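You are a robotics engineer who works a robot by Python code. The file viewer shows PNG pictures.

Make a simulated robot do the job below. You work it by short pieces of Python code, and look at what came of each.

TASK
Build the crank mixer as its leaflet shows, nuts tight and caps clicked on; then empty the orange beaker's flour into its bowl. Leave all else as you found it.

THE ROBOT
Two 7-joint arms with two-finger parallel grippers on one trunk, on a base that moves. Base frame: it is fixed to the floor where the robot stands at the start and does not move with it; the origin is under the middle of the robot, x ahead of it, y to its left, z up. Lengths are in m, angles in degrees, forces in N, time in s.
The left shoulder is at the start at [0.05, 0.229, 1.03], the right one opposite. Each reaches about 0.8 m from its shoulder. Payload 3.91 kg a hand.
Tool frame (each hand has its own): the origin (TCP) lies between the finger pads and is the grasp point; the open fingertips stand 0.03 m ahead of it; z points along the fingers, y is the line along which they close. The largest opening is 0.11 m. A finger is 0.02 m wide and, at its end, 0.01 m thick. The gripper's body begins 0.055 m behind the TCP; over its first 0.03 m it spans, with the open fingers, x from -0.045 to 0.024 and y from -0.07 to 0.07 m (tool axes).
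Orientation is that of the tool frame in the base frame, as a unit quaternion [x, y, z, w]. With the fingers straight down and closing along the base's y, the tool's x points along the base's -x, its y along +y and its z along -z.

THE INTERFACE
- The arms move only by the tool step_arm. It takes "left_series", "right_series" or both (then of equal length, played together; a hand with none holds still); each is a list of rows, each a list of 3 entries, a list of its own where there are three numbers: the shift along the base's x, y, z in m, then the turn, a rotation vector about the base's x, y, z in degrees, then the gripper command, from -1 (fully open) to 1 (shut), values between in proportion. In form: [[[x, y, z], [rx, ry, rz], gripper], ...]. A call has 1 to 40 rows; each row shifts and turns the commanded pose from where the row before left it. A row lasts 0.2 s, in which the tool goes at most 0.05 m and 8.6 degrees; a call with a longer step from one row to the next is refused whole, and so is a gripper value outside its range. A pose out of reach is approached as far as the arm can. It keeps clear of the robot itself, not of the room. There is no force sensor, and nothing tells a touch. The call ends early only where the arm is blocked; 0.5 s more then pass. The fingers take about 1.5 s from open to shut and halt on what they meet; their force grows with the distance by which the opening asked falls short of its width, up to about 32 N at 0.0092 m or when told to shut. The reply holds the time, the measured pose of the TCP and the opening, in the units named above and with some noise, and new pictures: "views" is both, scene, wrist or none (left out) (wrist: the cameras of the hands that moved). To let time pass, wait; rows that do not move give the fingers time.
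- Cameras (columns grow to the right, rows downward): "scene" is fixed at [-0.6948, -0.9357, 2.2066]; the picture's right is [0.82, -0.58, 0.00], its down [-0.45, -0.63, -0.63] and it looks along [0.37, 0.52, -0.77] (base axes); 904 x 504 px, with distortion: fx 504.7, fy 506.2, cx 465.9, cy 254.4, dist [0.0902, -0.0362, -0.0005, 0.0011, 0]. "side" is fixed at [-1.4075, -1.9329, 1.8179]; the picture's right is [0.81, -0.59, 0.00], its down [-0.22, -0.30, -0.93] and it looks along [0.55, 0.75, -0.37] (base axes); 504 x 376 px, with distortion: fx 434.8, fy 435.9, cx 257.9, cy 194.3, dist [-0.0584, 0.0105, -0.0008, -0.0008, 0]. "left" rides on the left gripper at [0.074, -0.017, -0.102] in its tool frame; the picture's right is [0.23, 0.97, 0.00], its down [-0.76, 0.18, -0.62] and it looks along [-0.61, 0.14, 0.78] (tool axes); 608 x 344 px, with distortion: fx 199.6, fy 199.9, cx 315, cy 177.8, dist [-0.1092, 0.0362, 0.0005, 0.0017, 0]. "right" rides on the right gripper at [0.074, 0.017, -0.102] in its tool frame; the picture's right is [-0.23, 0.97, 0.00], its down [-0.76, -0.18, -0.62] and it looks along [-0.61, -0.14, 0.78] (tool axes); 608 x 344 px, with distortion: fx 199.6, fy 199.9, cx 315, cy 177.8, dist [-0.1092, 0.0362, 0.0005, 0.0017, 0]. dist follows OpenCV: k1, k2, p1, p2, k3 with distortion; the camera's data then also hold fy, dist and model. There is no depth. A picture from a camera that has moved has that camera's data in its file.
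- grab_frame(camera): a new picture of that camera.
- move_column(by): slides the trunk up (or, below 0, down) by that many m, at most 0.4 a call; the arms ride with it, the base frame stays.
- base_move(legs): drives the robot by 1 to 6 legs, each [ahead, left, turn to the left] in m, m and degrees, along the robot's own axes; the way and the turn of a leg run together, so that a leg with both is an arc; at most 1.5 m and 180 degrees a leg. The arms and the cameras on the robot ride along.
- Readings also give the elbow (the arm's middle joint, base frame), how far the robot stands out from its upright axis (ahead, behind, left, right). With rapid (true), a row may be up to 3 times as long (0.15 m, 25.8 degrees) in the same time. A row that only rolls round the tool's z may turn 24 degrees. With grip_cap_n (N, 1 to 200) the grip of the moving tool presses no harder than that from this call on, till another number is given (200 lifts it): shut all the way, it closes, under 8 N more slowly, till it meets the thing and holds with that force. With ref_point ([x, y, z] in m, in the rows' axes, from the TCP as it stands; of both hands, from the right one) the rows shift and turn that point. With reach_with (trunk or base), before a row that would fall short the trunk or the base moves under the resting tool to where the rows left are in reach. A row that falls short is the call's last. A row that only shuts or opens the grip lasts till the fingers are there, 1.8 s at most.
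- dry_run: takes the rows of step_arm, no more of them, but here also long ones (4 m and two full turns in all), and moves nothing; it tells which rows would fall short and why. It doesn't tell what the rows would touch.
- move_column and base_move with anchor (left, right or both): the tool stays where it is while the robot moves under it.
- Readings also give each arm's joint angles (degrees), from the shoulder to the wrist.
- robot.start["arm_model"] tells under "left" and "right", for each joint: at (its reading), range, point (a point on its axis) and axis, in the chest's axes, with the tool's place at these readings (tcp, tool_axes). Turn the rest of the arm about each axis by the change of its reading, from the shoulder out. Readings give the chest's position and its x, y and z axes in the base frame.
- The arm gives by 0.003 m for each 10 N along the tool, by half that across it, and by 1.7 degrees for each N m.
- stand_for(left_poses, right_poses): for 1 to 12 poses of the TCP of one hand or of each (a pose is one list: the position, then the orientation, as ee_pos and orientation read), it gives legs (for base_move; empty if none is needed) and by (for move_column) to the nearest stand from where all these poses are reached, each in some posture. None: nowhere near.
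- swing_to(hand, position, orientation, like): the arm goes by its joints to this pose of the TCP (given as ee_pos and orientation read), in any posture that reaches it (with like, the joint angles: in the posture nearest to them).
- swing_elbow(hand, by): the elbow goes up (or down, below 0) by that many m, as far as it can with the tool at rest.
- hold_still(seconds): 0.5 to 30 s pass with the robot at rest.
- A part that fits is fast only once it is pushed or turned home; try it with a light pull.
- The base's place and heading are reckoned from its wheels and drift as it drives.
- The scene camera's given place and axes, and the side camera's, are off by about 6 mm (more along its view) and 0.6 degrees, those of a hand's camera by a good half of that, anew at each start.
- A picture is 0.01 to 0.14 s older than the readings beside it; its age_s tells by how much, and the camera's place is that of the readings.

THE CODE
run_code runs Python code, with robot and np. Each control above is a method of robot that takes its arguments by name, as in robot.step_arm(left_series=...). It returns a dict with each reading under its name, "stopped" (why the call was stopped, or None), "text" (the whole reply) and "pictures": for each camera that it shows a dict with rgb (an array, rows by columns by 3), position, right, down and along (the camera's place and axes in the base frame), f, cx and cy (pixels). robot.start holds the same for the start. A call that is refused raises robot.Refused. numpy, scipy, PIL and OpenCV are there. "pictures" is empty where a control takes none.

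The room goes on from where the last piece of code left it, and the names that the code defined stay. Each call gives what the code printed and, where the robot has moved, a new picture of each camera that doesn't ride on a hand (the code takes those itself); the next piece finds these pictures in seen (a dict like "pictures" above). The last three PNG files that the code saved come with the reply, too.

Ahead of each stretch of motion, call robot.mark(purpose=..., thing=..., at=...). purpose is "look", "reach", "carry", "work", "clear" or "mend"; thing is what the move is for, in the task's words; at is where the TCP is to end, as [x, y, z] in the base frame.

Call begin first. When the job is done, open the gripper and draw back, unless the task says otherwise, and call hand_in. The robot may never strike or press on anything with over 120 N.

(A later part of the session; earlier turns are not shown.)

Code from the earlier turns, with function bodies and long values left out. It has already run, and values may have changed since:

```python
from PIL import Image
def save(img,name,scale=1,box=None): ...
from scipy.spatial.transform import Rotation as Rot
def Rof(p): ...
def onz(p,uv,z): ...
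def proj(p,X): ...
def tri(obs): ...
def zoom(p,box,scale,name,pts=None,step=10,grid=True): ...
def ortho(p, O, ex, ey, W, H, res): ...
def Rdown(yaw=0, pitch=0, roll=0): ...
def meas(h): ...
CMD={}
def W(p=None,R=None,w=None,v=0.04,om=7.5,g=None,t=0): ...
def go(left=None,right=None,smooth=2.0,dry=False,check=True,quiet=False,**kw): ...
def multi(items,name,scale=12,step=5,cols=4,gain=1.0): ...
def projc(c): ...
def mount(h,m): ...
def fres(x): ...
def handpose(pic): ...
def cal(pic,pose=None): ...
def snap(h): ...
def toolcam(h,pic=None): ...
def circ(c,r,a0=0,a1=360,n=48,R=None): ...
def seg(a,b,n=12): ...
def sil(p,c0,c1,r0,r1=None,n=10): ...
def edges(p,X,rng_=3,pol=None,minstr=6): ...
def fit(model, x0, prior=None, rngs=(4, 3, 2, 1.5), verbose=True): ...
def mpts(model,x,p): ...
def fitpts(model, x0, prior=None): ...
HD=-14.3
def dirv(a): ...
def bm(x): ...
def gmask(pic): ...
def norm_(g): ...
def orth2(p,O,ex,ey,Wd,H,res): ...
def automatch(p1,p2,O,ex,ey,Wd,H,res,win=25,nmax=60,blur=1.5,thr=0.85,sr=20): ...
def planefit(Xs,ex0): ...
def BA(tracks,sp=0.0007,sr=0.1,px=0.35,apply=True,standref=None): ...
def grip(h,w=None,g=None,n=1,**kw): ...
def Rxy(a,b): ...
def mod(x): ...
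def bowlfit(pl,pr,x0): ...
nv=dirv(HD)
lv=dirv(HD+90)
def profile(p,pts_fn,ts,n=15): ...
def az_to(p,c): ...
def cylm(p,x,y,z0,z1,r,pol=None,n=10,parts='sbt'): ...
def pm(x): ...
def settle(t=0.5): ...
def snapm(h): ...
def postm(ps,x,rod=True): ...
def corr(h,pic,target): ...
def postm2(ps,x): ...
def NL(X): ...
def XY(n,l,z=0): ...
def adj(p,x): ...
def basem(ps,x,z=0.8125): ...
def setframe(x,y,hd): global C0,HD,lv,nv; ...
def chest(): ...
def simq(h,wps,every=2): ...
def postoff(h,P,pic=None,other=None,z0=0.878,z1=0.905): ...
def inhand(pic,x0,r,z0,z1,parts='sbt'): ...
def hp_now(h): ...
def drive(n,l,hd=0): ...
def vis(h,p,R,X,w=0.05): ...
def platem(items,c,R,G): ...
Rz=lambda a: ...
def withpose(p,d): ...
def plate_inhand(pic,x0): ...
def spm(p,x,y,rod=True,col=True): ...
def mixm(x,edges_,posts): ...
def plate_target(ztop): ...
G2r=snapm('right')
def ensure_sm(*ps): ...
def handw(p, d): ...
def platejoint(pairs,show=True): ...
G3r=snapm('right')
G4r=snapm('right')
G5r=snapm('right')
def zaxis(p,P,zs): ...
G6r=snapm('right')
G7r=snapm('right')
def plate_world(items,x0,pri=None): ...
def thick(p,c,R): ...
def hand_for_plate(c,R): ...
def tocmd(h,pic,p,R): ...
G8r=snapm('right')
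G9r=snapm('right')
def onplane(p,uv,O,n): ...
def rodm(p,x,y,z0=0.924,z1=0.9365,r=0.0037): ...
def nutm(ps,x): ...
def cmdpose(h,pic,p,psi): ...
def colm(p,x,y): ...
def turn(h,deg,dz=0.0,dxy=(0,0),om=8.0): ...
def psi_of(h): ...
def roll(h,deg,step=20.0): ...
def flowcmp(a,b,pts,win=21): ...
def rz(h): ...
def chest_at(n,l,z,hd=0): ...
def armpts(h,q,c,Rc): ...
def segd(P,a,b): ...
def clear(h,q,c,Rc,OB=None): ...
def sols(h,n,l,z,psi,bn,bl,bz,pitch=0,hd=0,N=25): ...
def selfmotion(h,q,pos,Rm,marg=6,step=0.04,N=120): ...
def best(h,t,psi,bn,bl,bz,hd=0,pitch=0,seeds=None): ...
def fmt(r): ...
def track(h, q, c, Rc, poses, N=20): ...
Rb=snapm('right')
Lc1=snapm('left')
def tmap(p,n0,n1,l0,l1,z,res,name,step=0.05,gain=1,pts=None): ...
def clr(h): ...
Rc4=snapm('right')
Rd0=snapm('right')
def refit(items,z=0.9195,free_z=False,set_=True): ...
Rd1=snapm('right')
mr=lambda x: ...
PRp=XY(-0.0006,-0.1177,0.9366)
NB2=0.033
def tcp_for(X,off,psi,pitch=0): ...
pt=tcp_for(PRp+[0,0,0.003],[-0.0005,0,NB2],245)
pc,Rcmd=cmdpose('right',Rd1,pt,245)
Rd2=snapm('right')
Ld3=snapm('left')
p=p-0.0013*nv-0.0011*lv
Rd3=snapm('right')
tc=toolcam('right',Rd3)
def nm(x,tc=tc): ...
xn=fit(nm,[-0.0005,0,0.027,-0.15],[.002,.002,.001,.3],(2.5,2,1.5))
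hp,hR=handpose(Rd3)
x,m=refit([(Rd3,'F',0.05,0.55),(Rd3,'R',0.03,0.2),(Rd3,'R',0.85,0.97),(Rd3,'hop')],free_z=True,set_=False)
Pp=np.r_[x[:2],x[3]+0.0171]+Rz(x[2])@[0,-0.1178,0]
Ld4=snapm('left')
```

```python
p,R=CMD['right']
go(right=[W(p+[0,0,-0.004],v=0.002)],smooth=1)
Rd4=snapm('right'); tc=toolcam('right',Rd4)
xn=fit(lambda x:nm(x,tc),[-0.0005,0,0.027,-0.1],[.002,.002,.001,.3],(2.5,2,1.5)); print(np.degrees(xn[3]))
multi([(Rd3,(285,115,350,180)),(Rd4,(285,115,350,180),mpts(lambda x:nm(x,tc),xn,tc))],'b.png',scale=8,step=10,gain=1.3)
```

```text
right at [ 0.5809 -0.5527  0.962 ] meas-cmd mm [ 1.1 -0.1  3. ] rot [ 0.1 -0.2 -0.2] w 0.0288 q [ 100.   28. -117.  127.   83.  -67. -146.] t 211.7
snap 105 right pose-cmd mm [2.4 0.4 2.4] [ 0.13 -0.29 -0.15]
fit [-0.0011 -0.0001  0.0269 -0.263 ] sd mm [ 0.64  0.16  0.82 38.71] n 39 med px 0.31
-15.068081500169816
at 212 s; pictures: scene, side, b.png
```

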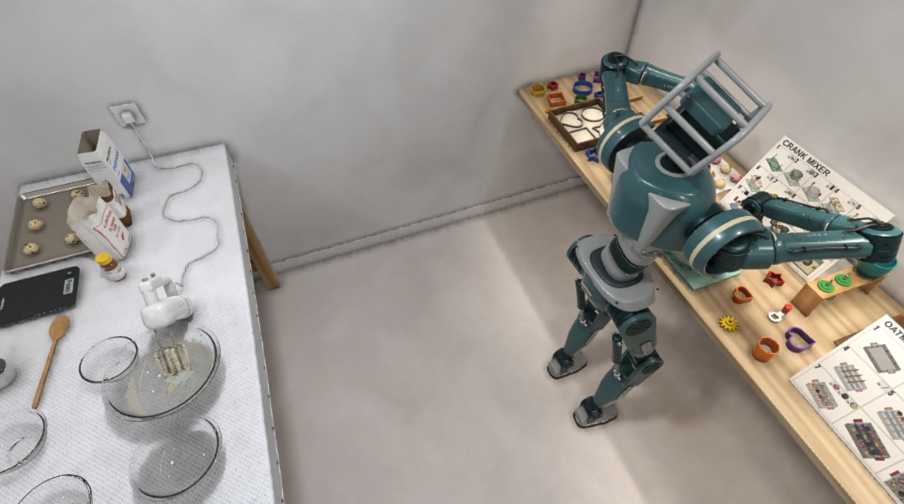

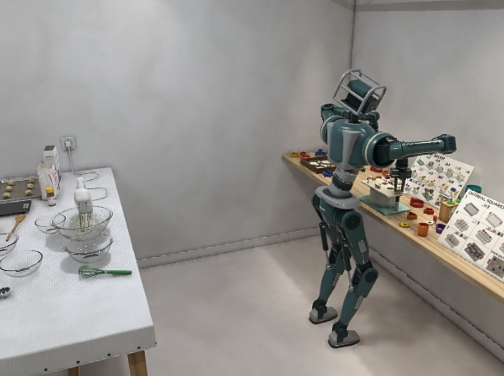

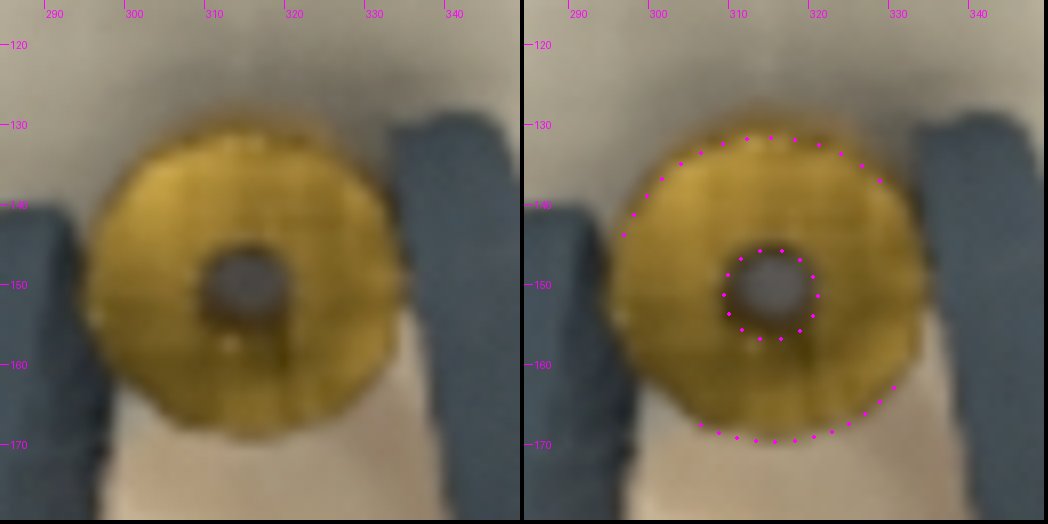

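```python
robot.mark(purpose='mend',thing='second brass nut',at=XY(0,-0.118,0.96).tolist())
p,R=CMD['right']
go(right=[W(p+[0,0,0.001],w=0.035,t=3)],smooth=0.5)
Rd5=snapm('right'); tc=toolcam('right',Rd5)
xn=fit(lambda x:nm(x,tc),[-0.0005,0,0.027,-0.05],[.002,.002,.003,.3],(2.5,2,1.5)); print(np.degrees(xn[3]),handpose(Rd5)[0])
Ld5=snapm('left')
multi([(Rd4,(285,115,350,180)),(Rd5,(285,115,350,180),mpts(lambda x:nm(x,tc),xn,tc)),(Ld5,(75,130,140,195))],'b.png',scale=8,step=10,gain=1.3)
```

```text
right at [ 0.5797 -0.5506  0.9606] meas-cmd mm [-0.1  2.   0.6] rot [ 0.1 -0.1 -0.2] w 0.0352 q [  99.   27. -117.  127.   83.  -67. -146.] t 213.1
snap 106 right pose-cmd mm [0.5 2.  0.4] [ 0.16 -0.2  -0.16]
fit [-0.0001  0.0014  0.0269  0.0332] sd mm [ 1.12  0.27  1.7  29.48] n 36 med px 0.33
1.9001616662791638 [ 0.5804 -0.5506  0.9604]
snap 107 left pose-cmd mm [0.4 1.2 0.9] [ 0.02 -0.    0.01]
at 213 s; pictures: scene, side, b.png
```

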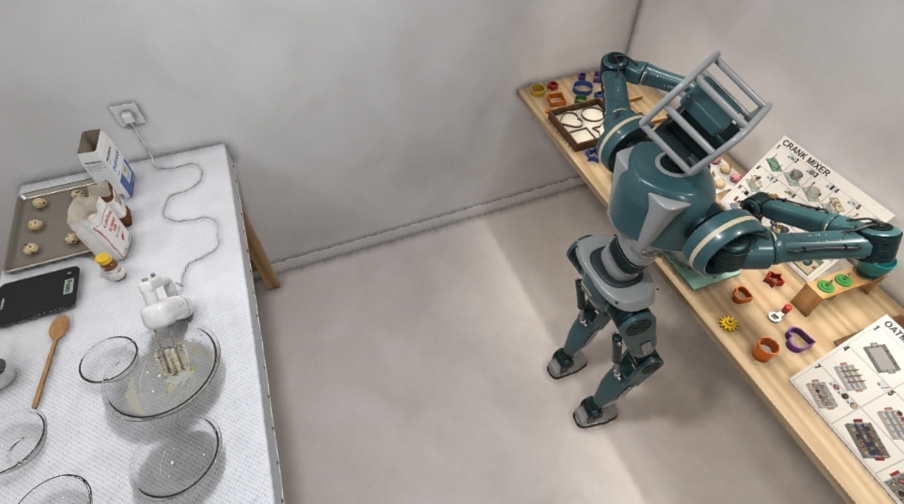

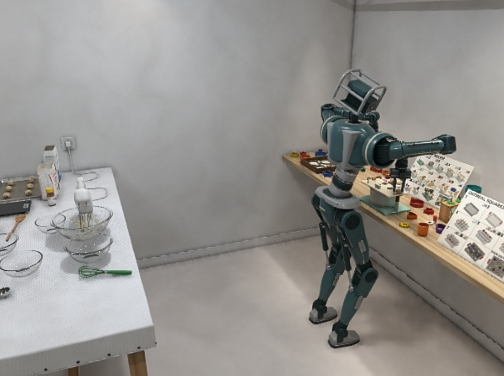

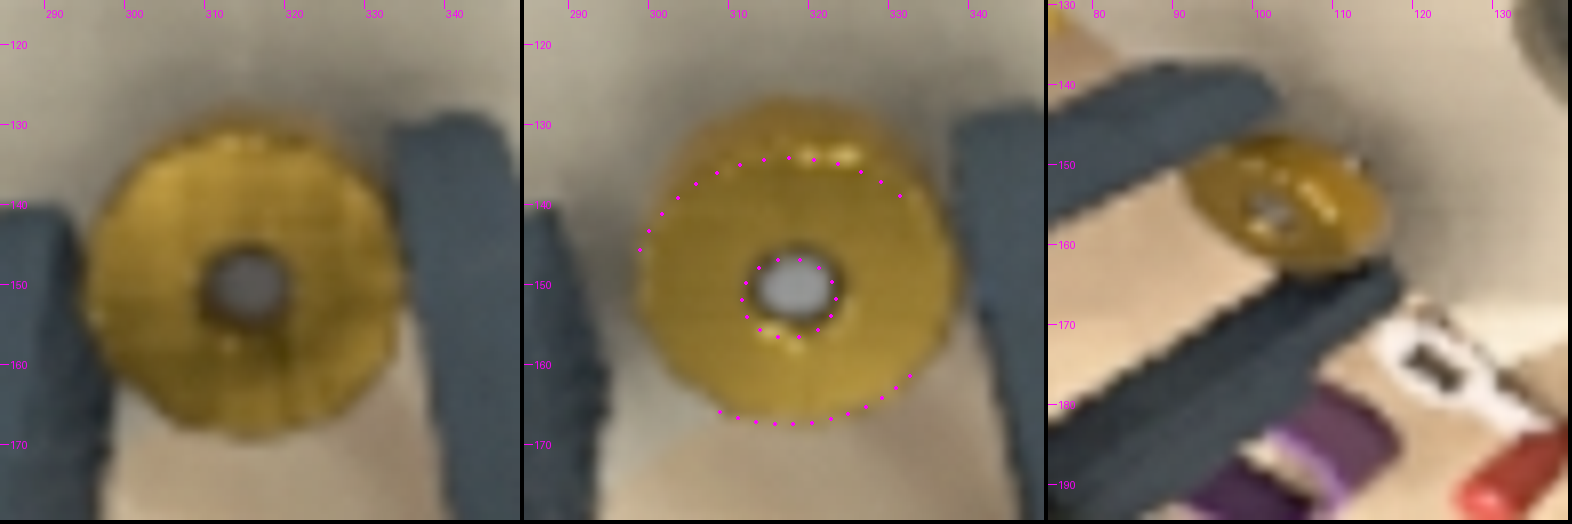

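```python
robot.mark(purpose='work',thing='second brass nut',at=XY(0,-0.118,0.952).tolist())
p,R=CMD['right']; p=p+R[:,1]*0.001+[0,0,-0.002]
go(right=[W(p,t=1)],smooth=0.5)
grip('right',g=1)
go(right=[W(p+[0,0,-0.002],t=1)],smooth=0.2)
roll('right',-304,19)
Rd6=snapm('right'); tc=toolcam('right',Rd6)
xn=fit(lambda x:nm(x,tc),[0,0,0.025,0],[.002,.002,.003,.3],(2.5,2,1.5)); print(np.degrees(xn[3]),handpose(Rd6)[0])
Ld6=snapm('left')
multi([(Rd5,(285,115,350,180)),(Rd6,(285,115,350,180),mpts(lambda x:nm(x,tc),xn,tc)),(Ld6,(75,130,140,195))],'b.png',scale=8,step=10,gain=1.3)
```

```text
right at [ 0.5825 -0.5515  0.959 ] meas-cmd mm [1.9 1.7 1. ] rot [ 0.1 -0.1 -0.2] w 0.0352 q [  99.   27. -117.  127.   83.  -67. -146.] t 213.9
right at [ 0.5824 -0.5516  0.9589] meas-cmd mm [1.8 1.6 0.9] rot [ 0.1 -0.1 -0.2] w 0.0286 q [  99.   27. -117.  126.   83.  -67. -146.] t 214.5
right at [ 0.5824 -0.5516  0.9589] meas-cmd mm [1.8 1.6 2.9] rot [ 0.1 -0.1 -0.2] w 0.0286 q [  99.   27. -117.  126.   83.  -67. -146.] t 215.0
right at [ 0.5805 -0.5528  0.9575] meas-cmd mm [-0.1  0.4  1.5] rot [ 0.6  0.2 -0.3] w 0.0286 q [  82.   32. -100.  127.   77.  -82.  155.] t 218.8
snap 108 right pose-cmd mm [0.3 1.3 1.1] [ 0.61  0.2  -0.32]
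fit [-0.0006  0.0001  0.0247 -0.0262] sd mm [ 1.09  0.28  1.61 31.12] n 37 med px 0.26
-1.500457957421483 [ 0.5809 -0.5519  0.9571]
snap 109 left pose-cmd mm [0.2 1.4 0.9] [ 0.01 -0.01  0.01]
at 219 s; pictures: scene, side, b.png
```

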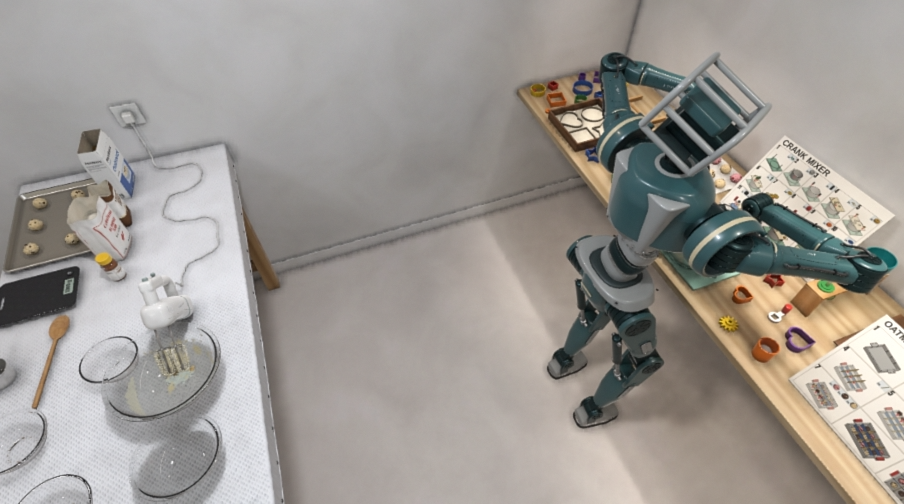

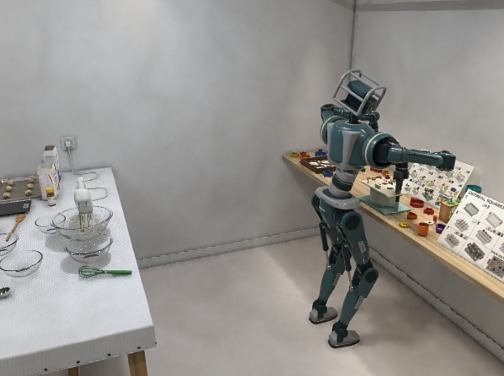

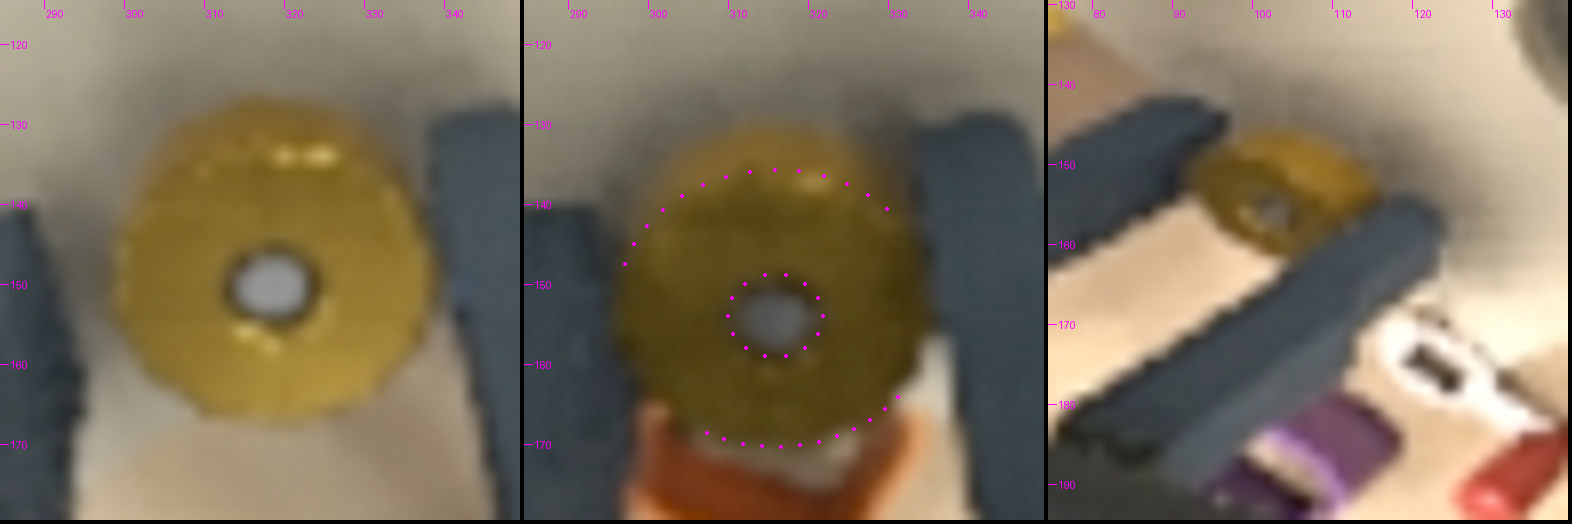

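```python
def stroke(h,dz,back,fw):
    p,R=CMD[h]
    go(**{h:[W(p,w=0.036,t=1.5)]},smooth=0.5,quiet=True)
    roll(h,back,23); grip(h,g=1)
    if dz: go(**{h:[W(p+[0,0,dz],t=1)]},smooth=0.2,quiet=True)
    for a in fw:
        roll(h,-a,20 if a>100 else 12)
        if rz(h)>0.7: print('resists'); return True
    return False
for k in range(3):
    if stroke('right',-0.0016,312,[312]): break
Rd7=snapm('right'); tc=toolcam('right',Rd7)
xn=fit(lambda x:nm(x,tc),[0,0,0.025,0],[.002,.002,.003,.3],(2.5,2,1.5)); print(np.degrees(xn[3]),handpose(Rd7)[0])
Ld7=snapm('left')
multi([(Rd6,(285,115,350,180)),(Rd7,(285,115,350,180)),(Ld7,(75,130,140,195))],'b.png',scale=8,step=10,gain=1.3)
```

```text
right at [ 0.5819 -0.5522  0.955 ] meas-cmd mm [ 1.3  1.  -1. ] rot [ 0.2 -0.2  0.1] w 0.0357 q [  99.   27. -118.  127.   83.  -66. -154.] t 223.0
right at [ 0.5819 -0.5523  0.9549] meas-cmd mm [ 1.3  0.9 -1.1] rot [ 0.2 -0.1 -0. ] w 0.0282 q [  99.   27. -118.  127.   83.  -66. -154.] t 223.5
right at [ 0.5812 -0.5528  0.9549] meas-cmd mm [0.6 0.4 0.5] rot [ 0.5  0.1 -0. ] w 0.0269 q [  82.   33. -101.  127.   76.  -82.  155.] t 228.4
right at [ 0.5804 -0.5529  0.9538] meas-cmd mm [-0.2  0.3 -0.6] rot [ 0.3 -0.1  0.3] w 0.0359 q [ 100.   27. -119.  127.   83.  -65. -154.] t 233.3
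right at [ 0.582  -0.5522  0.9545] meas-cmd mm [1.4 1.  0.1] rot [ 0.3 -0.1 -0. ] w 0.027 q [ 100.   27. -119.  127.   83.  -65. -154.] t 234.1
right at [ 0.5818 -0.5536  0.9539] meas-cmd mm [ 1.2 -0.4  1.1] rot [ 0.4  0.2 -0.3] w 0.027 q [  81.   33. -100.  126.   76.  -83.  155.] t 238.6
right at [ 0.5825 -0.5514  0.9524] meas-cmd mm [ 1.9  1.8 -0.4] rot [0.3 0.1 0.2] w 0.036 q [ 100.   27. -119.  126.   82.  -65. -154.] t 242.7
right at [ 0.5823 -0.551   0.9526] meas-cmd mm [ 1.7  2.2 -0.2] rot [0.3 0.1 0.2] w 0.0269 q [ 100.   27. -119.  126.   82.  -65. -154.] t 243.5
right at [ 0.5817 -0.552   0.9519] meas-cmd mm [1.1 1.2 0.7] rot [ 0.5 -0.  -0.3] w 0.0269 q [  80.   33. -100.  126.   75.  -83.  154.] t 247.9
snap 110 right pose-cmd mm [1.2 2.2 1.1] [ 0.54  0.07 -0.24]
fit [-0.0003  0.0001  0.0225 -0.0495] sd mm [ 1.04  0.25  1.49 30.98] n 37 med px 0.21
-2.8384234864349516 [ 0.5818 -0.551   0.9523]
snap 111 left pose-cmd mm [0.3 1.6 0.5] [-0.04  0.04  0.01]
at 248 s; pictures: scene, side, b.png
```

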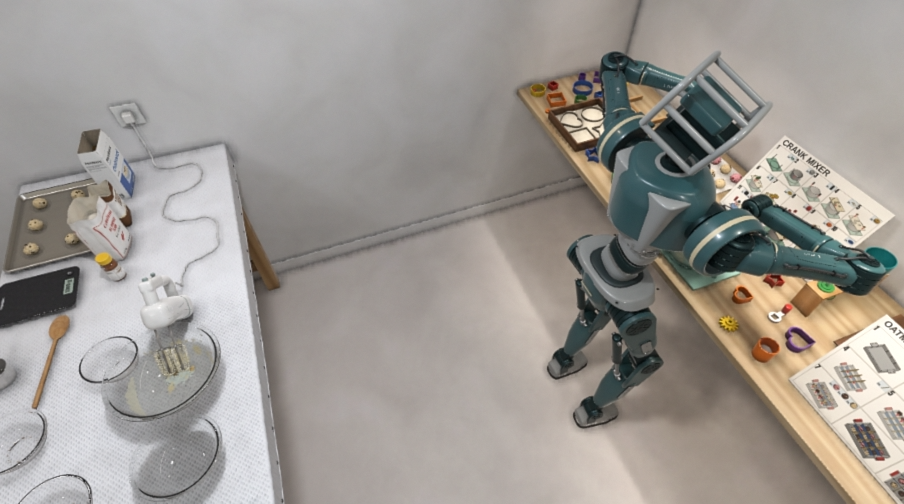

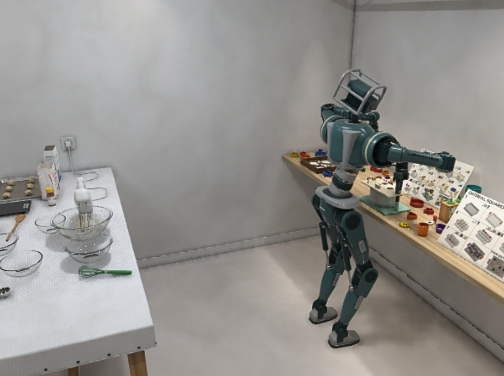

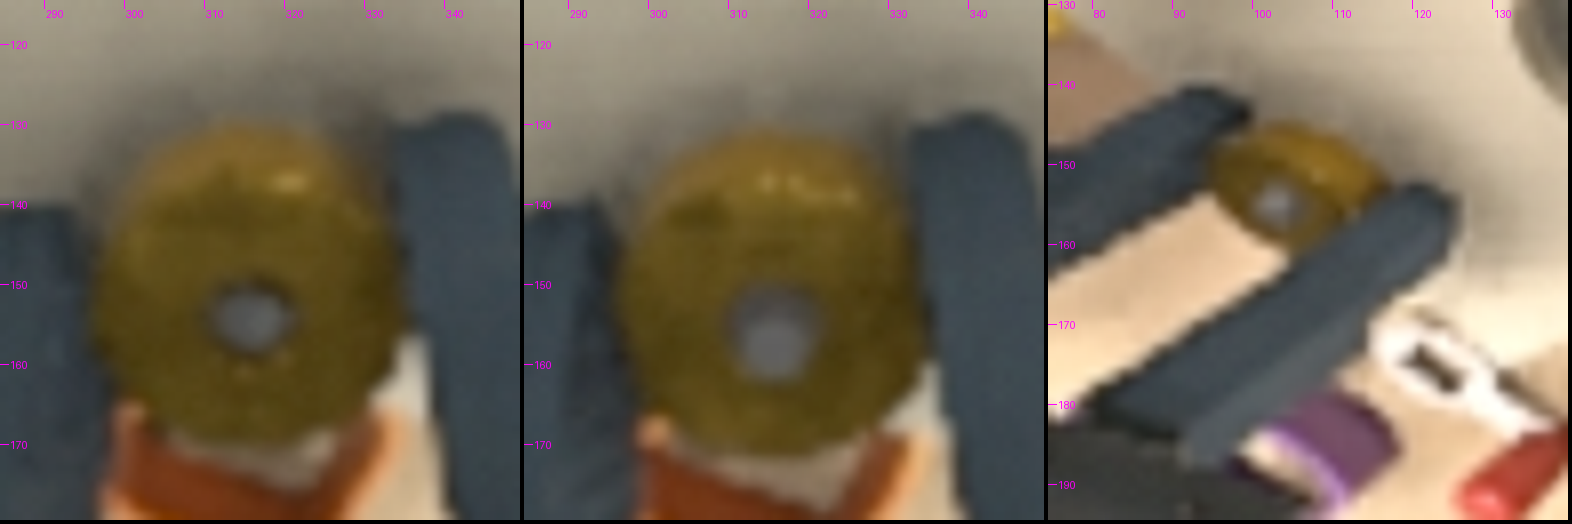

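```python
res=stroke('right',0,312,[150,54,54,54])
Rd8=snapm('right'); tc=toolcam('right',Rd8)
xn=fit(lambda x:nm(x,tc),[0,0,0.025,0],[.002,.002,.003,.3],(2.5,2,1.5)); print(np.degrees(xn[3]),handpose(Rd8)[0])
Ld8=snapm('left')
multi([(Rd7,(285,115,350,180)),(Rd8,(285,115,350,180)),(Ld8,(75,130,140,195))],'b.png',scale=8,step=10,gain=1.3)
```

```text
right at [ 0.5813 -0.553   0.9509] meas-cmd mm [ 0.7  0.2 -0.3] rot [0.4 0.  0.1] w 0.036 q [ 100.   27. -119.  126.   82.  -65. -154.] t 252.2
right at [ 0.5804 -0.5544  0.9503] meas-cmd mm [-0.2 -1.2 -0.9] rot [ 0.3 -0.1  0.1] w 0.0268 q [ 100.   27. -119.  126.   82.  -65. -154.] t 253.0
right at [ 0.581  -0.552   0.9493] meas-cmd mm [ 0.4  1.2 -1.9] rot [-0.1 -0.1  0.1] w 0.0268 q [  92.   30. -112.  126.   79.  -73.   -5.] t 255.2
right at [ 0.5819 -0.5512  0.9506] meas-cmd mm [ 1.3  2.  -0.6] rot [-0.1  0.3  0.1] w 0.0268 q [  89.   30. -108.  126.   78.  -76.   48.] t 256.7
right at [ 0.5816 -0.5513  0.9504] meas-cmd mm [ 1.   1.9 -0.8] rot [-0.1  0.3  0.6] w 0.0291 q [  85.   31. -105.  126.   76.  -79.  101.] t 258.2
right at [ 0.5811 -0.5529  0.9506] meas-cmd mm [ 0.5  0.3 -0.6] rot [0.7 0.2 0.4] w 0.0288 q [  81.   33. -100.  126.   75.  -82.  154.] t 260.2
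snap 112 right pose-cmd mm [ 1.2  1.4 -0.4] [0.62 0.19 0.45]
fit [-0.     -0.0002  0.0215  0.0389] sd mm [ 1.1   0.26  1.6  25.95] n 38 med px 0.2
2.2263270635971115 [ 0.5818 -0.5518  0.9508]
snap 113 left pose-cmd mm [0.5 1.1 0.7] [0.02 0.01 0.01]
at 260 s; pictures: scene, side, b.png
```

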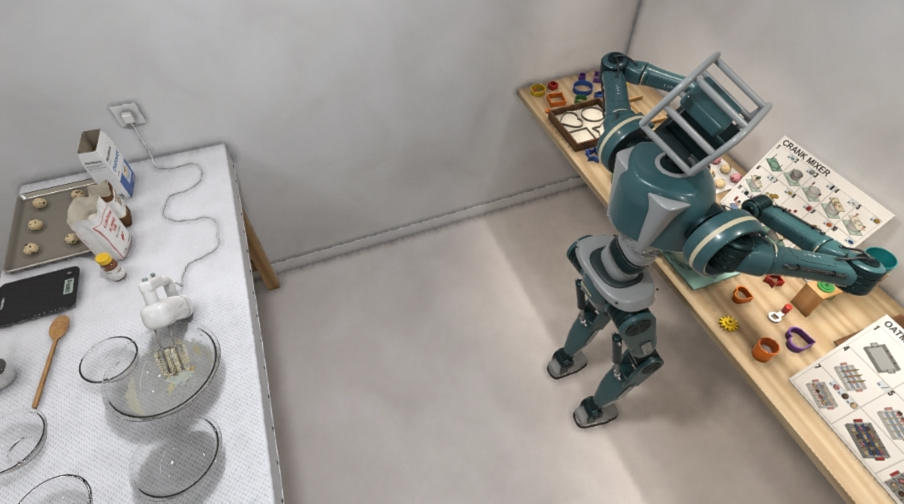

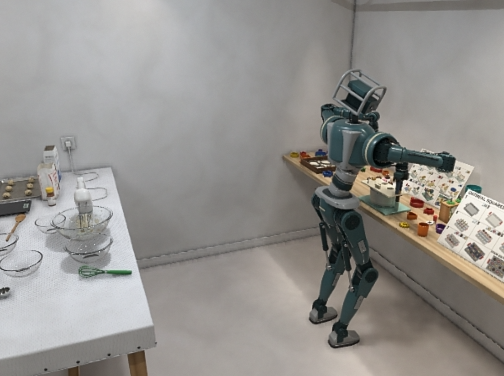

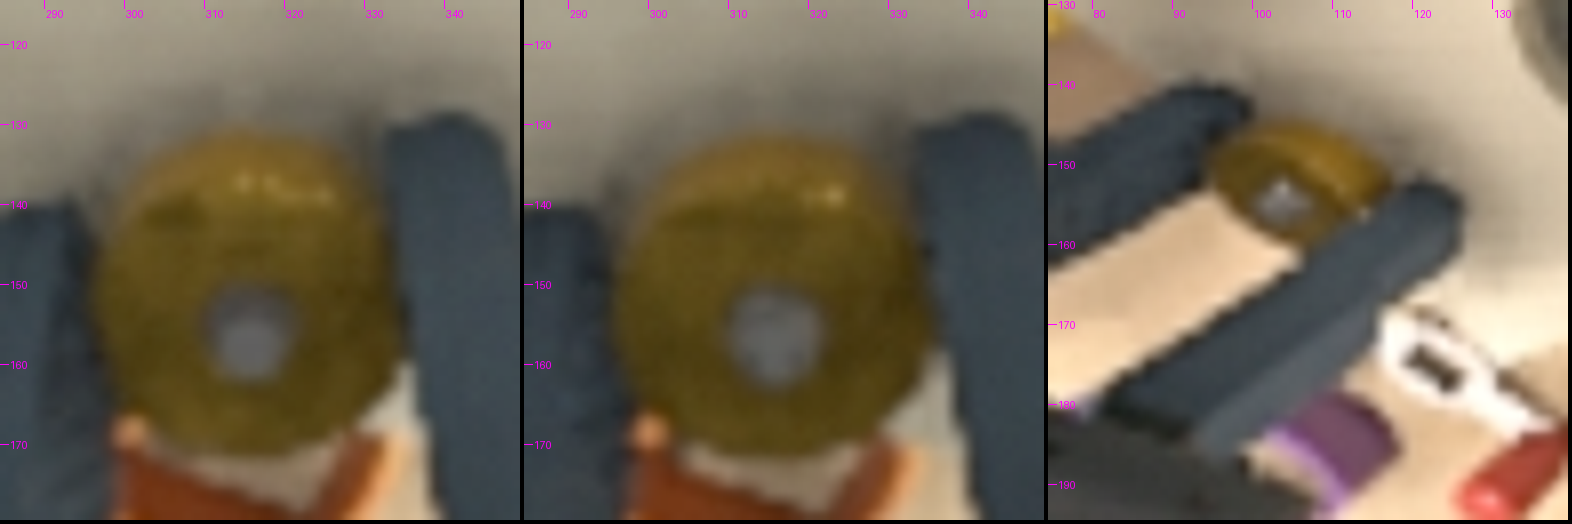

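```python
multi([(Rd0,(365,5,440,80)),(Rd1,(505,95,600,170)),(Rc4,(30,95,140,190)),(Lc1,(295,135,355,200))],'a.png',scale=6,step=10,cols=2,gain=1.2)
save(Rd8['rgb'],'b.png',2)
multi([(Rd1,(470,60,608,190))],'c.png',scale=8,step=10)
```

```text
at 260 s; pictures: a.png, b.png, c.png
```

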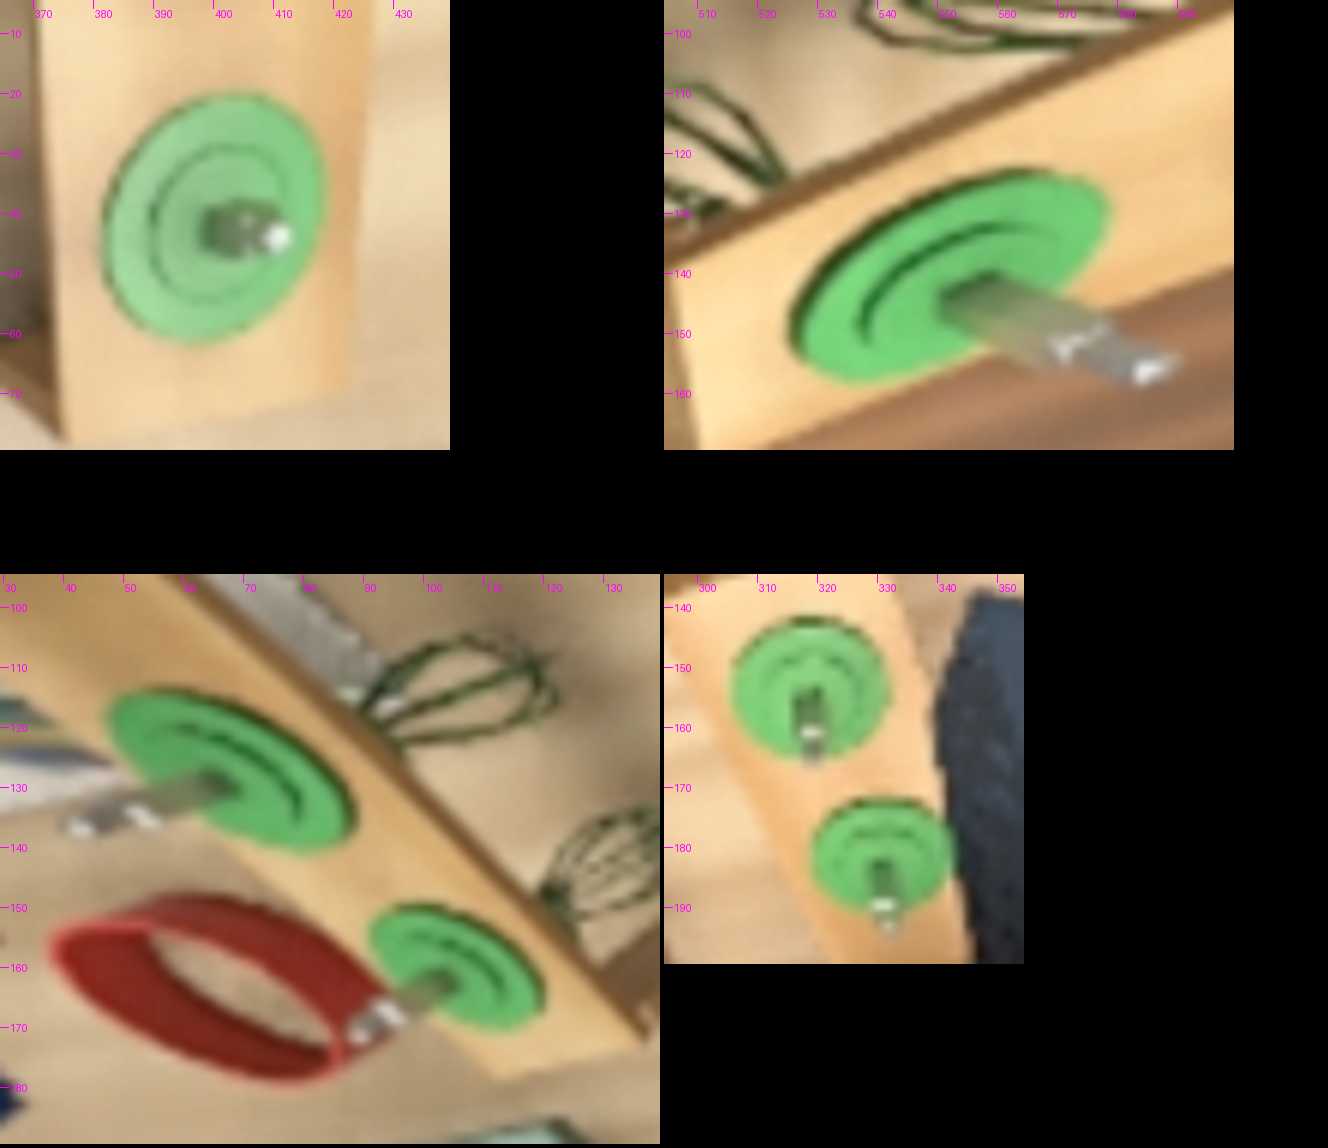

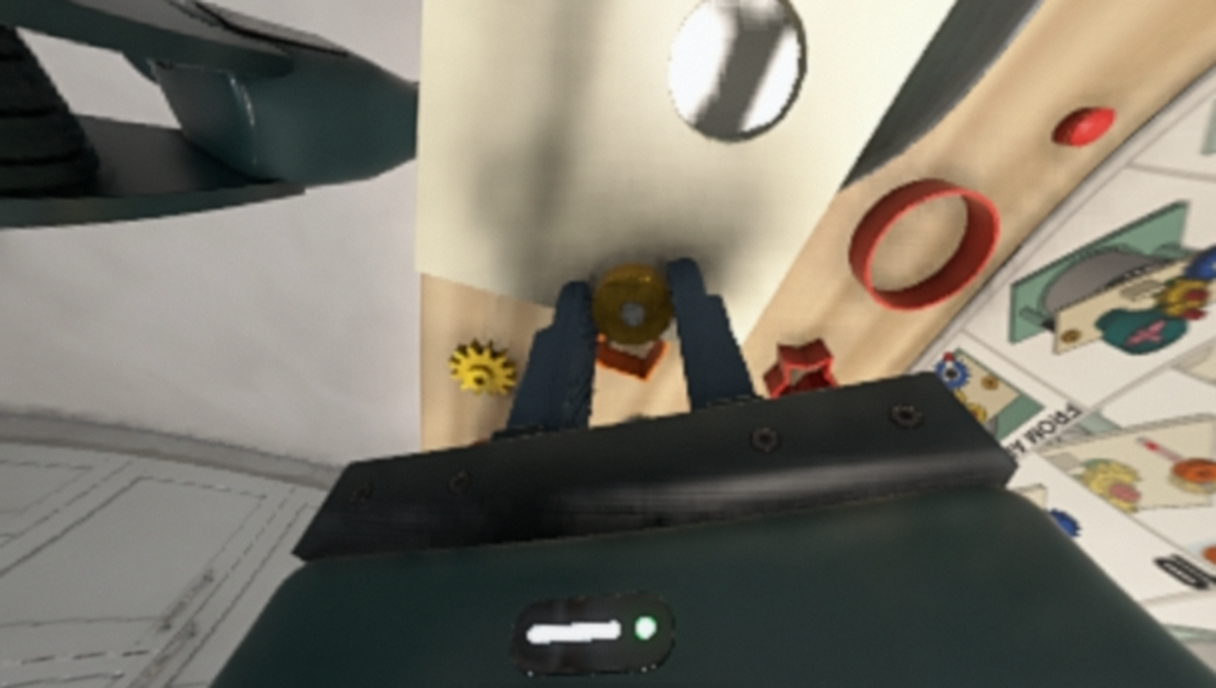

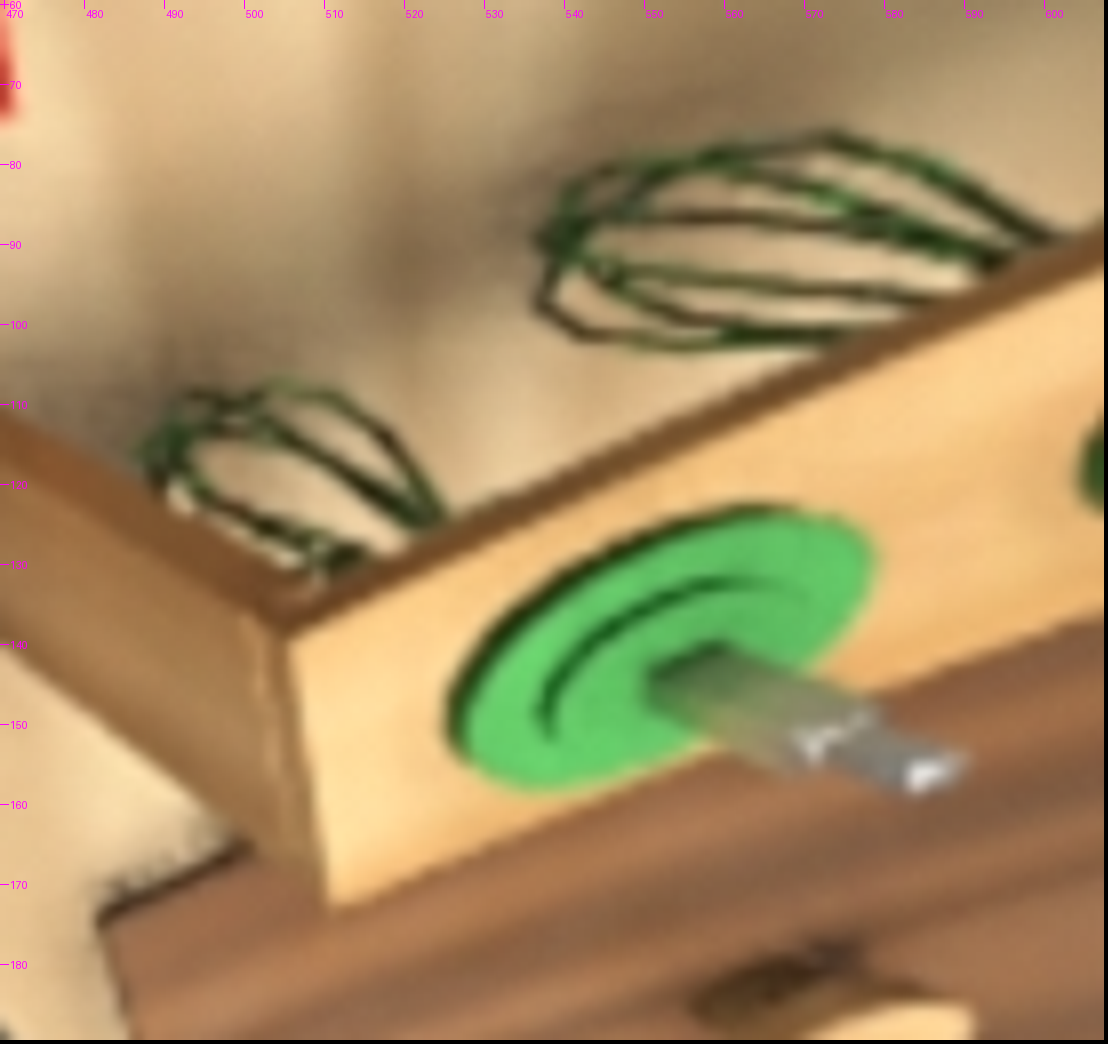

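```python
Xt,e=tri([(Rd0,(411,44)),(Rd1,(586.5,155.5))]); print(NL(Xt),e)
def discm(ps,x):
    out=[]
    for p in ps:
        a=az_to(p,[x[0],x[1],0])
        out+=[(p,circ([x[0],x[1],x[2]],x[3],a+100,a+150,8)),(p,circ([x[0],x[1],x[2]],x[3],a-150,a-100,8)),(p,circ([x[0],x[1],x[2]-x[4]],x[3],a-70,a+70,14))]
    return out
md=lambda x:discm([Rd0,Rd1],x)
xd=fit(md,[Xt[0],Xt[1],0.916,0.023,0.003],[.004,.004,.01,.003,.001],(6,4,3,2,1.5)); print(NL(xd[:3]))
def zaxis(p,u,x,y):
    zs=np.linspace(0.78,1.1,3201); U=proj(p,np.c_[np.full_like(zs,x),np.full_like(zs,y),zs]).reshape(-1,2); d=np.linalg.norm(U-u,axis=1); return zs[d.argmin()].round(4),d.min().round(1)
for u in[(586.5,155.5),(574,151.5),(556,144),(489,117),(510,120)]: print(u,zaxis(Rd1,u,xd[0],xd[1]))
multi([(Rd0,(365,5,440,80),mpts(md,xd,Rd0)),(Rd1,(505,95,600,170),mpts(md,xd,Rd1))],'a.png',scale=7,step=10)
print(NL(onz(Lc1,(319,153),xd[2])),NL(onz(Lc1,(331,181.5),xd[2])))
print('gear1',NL(onz(Rd8,(241,185),0.81)),NL(onz(Rd1,(334,183.5),0.81)))
```

```text
[ 0.2035 -0.3136  0.9415] [array([-0.2, -0.1]), array([-0.2,  0.2])]
fit [ 0.7327 -0.7917  0.9085  0.0227  0.0029] sd mm [0.12 0.17 0.25 0.13 0.39] n 60 med px 0.19
[ 0.2031 -0.3136  0.9085]
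(586.5, 155.5) (np.float64(0.942), np.float64(0.7))
(574, 151.5) (np.float64(0.932), np.float64(0.1))
(556, 144) (np.float64(0.9146), np.float64(0.1))
(489, 117) (np.float64(0.8114), np.float64(4.8))
(510, 120) (np.float64(0.8479), np.float64(2.1))
[ 0.2003 -0.316   0.9085] [ 0.2666 -0.3165  0.9085]
gear1 [-0.074  -0.2817  0.81  ] [-0.0796 -0.2793  0.81  ]
at 260 s; pictures: a.png
```

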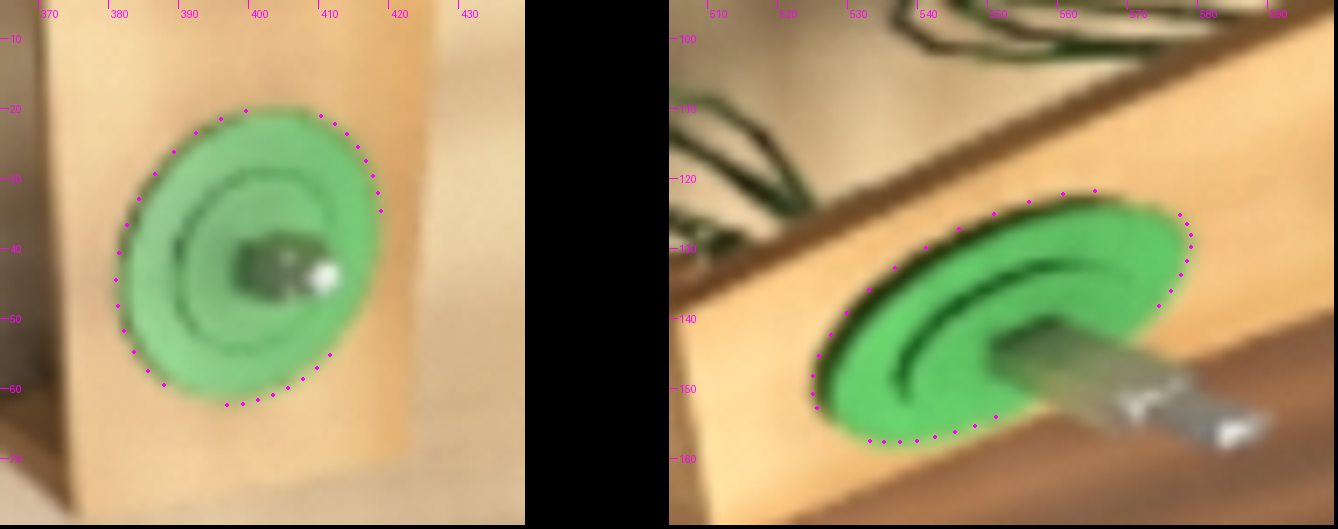

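```python
G1=XY(-0.078,-0.281,0.81)
pics={k:v for k,v in globals().items() if isinstance(v,dict) and 'rgb' in v and 'hand' in v}
L=[]
for k,v in pics.items():
    try:
        u=proj(v,G1).ravel(); d=G1-np.array(v['position']); c=d@Rof(v)
        if c[2]>0 and 10<u[0]<598 and 10<u[1]<260 and np.linalg.norm(d)<0.45: L.append((round(np.linalg.norm(d),2),k,u.round().tolist(),round(np.degrees(np.arccos(-d[2]/np.linalg.norm(d))))))
    except Exception as e: pass
print(sorted(L))
ims=[]
for p in(Rd8,Rd6,Rd7,Rb):
    tmap(p,-0.118,-0.038,-0.321,-0.241,0.81,0.0002,'_t.png',step=0.02,gain=1.0); ims.append(np.array(Image.open('_t.png')))
Image.fromarray(np.hstack(ims)).save('a.png')
```

```text
[(np.float64(0.31), 'C9', [174.0, 30.0], 30), (np.float64(0.31), 'G2r', [301.0, 39.0], 4), (np.float64(0.31), 'G3r', [301.0, 39.0], 4), (np.float64(0.31), 'G4r', [301.0, 39.0], 4), (np.float64(0.31), 'G5r', [301.0, 39.0], 4), (np.float64(0.31), 'G6r', [301.0, 39.0], 4), (np.float64(0.31), 'G7r', [301.0, 39.0], 4), (np.float64(0.31), 'G8r', [301.0, 39.0], 4), (np.float64(0.31), 'G9r', [301.0, 39.0], 4), (np.float64(0.32), 'C10', [180.0, 30.0], 29), (np.float64(0.32), 'C6', [179.0, 31.0], 30), (np.float64(0.32), 'C7', [179.0, 30.0], 30), (np.float64(0.32), 'C8', [180.0, 29.0], 30), (np.float64(0.34), 'Rd7', [240.0, 184.0], 45), (np.float64(0.34), 'Rd8', [239.0, 184.0], 45), (np.float64(0.35), 'C4', [197.0, 28.0], 26), (np.float64(0.35), 'C5', [197.0, 28.0], 26), (np.float64(0.35), 'Rd6', [242.0, 182.0], 44), (np.float64(0.36), 'Rd3', [338.0, 198.0], 45), (np.float64(0.36), 'Rd4', [337.0, 199.0], 45), (np.float64(0.36), 'Rd5', [339.0, 199.0], 45), (np.float64(0.37), 'Rd2', [337.0, 195.0], 44), (np.float64(0.39), 'Rd1', [335.0, 184.0], 40), (np.float64(0.42), 'R0', [209.0, 198.0], 51)]
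at 260 s; pictures: _t.png, a.png
```

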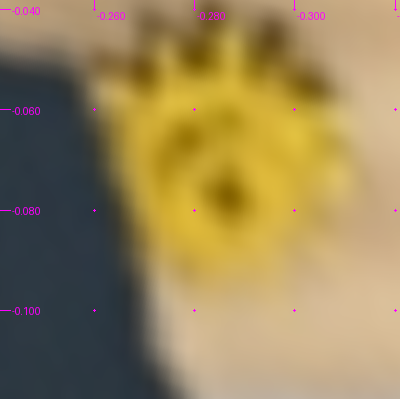

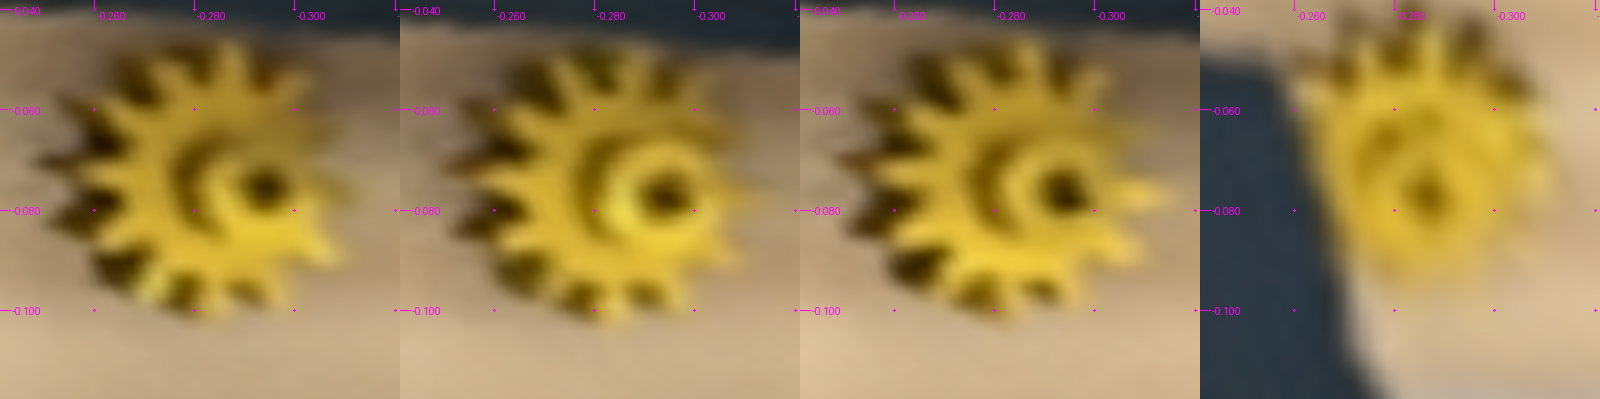

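```python
ims=[]
for p in(G2r,G5r,G9r):
    img=ortho(p,XY(-0.036,-0.245,0.812),-lv,-nv,0.08,0.08,0.00017).astype(float); ims.append(img)
A=np.mean([ortho(p,XY(-0.036,-0.245,0.812),-lv,-nv,0.08,0.08,0.00017).astype(float) for p in (G2r,)],0)
Av=np.mean([p['rgb'].astype(float) for p in (G2r,G3r,G4r,G5r,G6r,G7r,G8r,G9r)],0); q=dict(G2r); q['rgb']=Av.astype(np.uint8)
B=ortho(q,XY(-0.036,-0.245,0.812),-lv,-nv,0.08,0.08,0.00017)
Image.fromarray(np.hstack([ims[0],ims[2],B]).astype(np.uint8)).save('a.png')
```

```text
at 260 s; pictures: a.png
```

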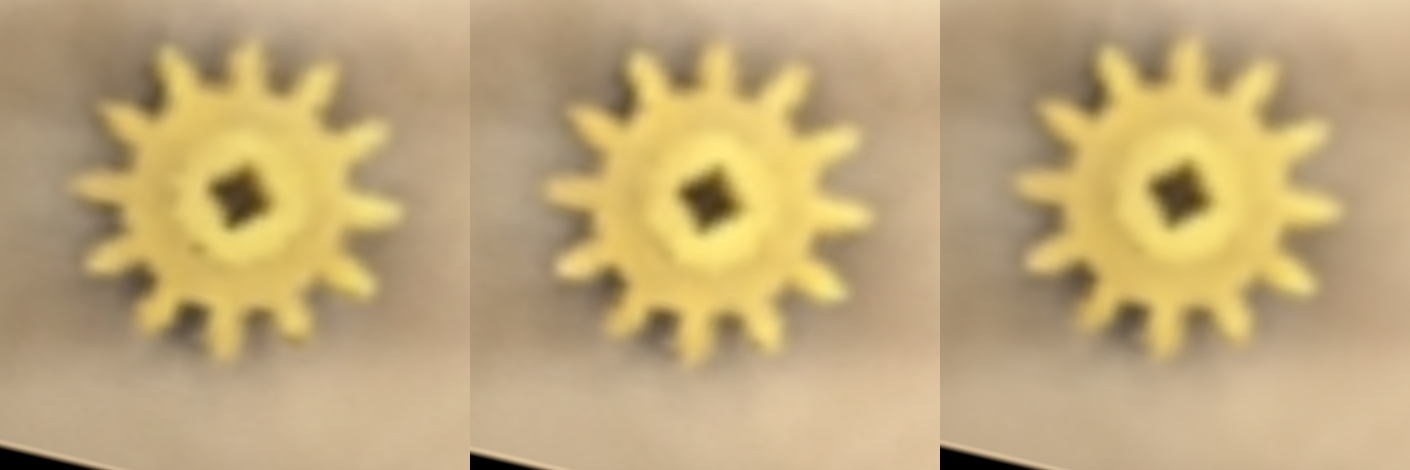

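```python
robot.mark(purpose='reach',thing='first green beater',at=XY(0.2031,-0.3136,0.944).tolist())
p,R=CMD['right']
wr=[W(p,w=0.038,t=2),W(p+[0,0,0.03],v=0.02),W(XY(0.04,-0.16,1.03),Rdown(HD-45)),W(XY(0.19,-0.30,1.03),Rdown(HD+0),w=0.03),W(XY(0.2031,-0.3136,1.01),v=0.02),W(XY(0.2031,-0.3136,0.992),v=0.012)]
go(right=wr)
Re1=snapm('right'); save(Re1['rgb'],'a.png',2)
Le1=snapm('left'); multi([(Le1,(85,130,135,180)),(Le1,(190,70,240,120))],'b.png',scale=10)
```

```text
right at [ 0.7321 -0.7907  0.9925] meas-cmd mm [-0.7  1.   0.5] rot [-0.3  0.6  0. ] w 0.0306 q [ 86.  49. -94.  87.  88. -84.  39.] t 264.1
snap 114 right pose-cmd mm [-0.2  1.7  0.4] [-0.24  0.6  -0.04]
snap 115 left pose-cmd mm [0.1 1.1 0.7] [0.03 0.01 0.01]
at 264 s; pictures: scene, side, a.png, b.png
```

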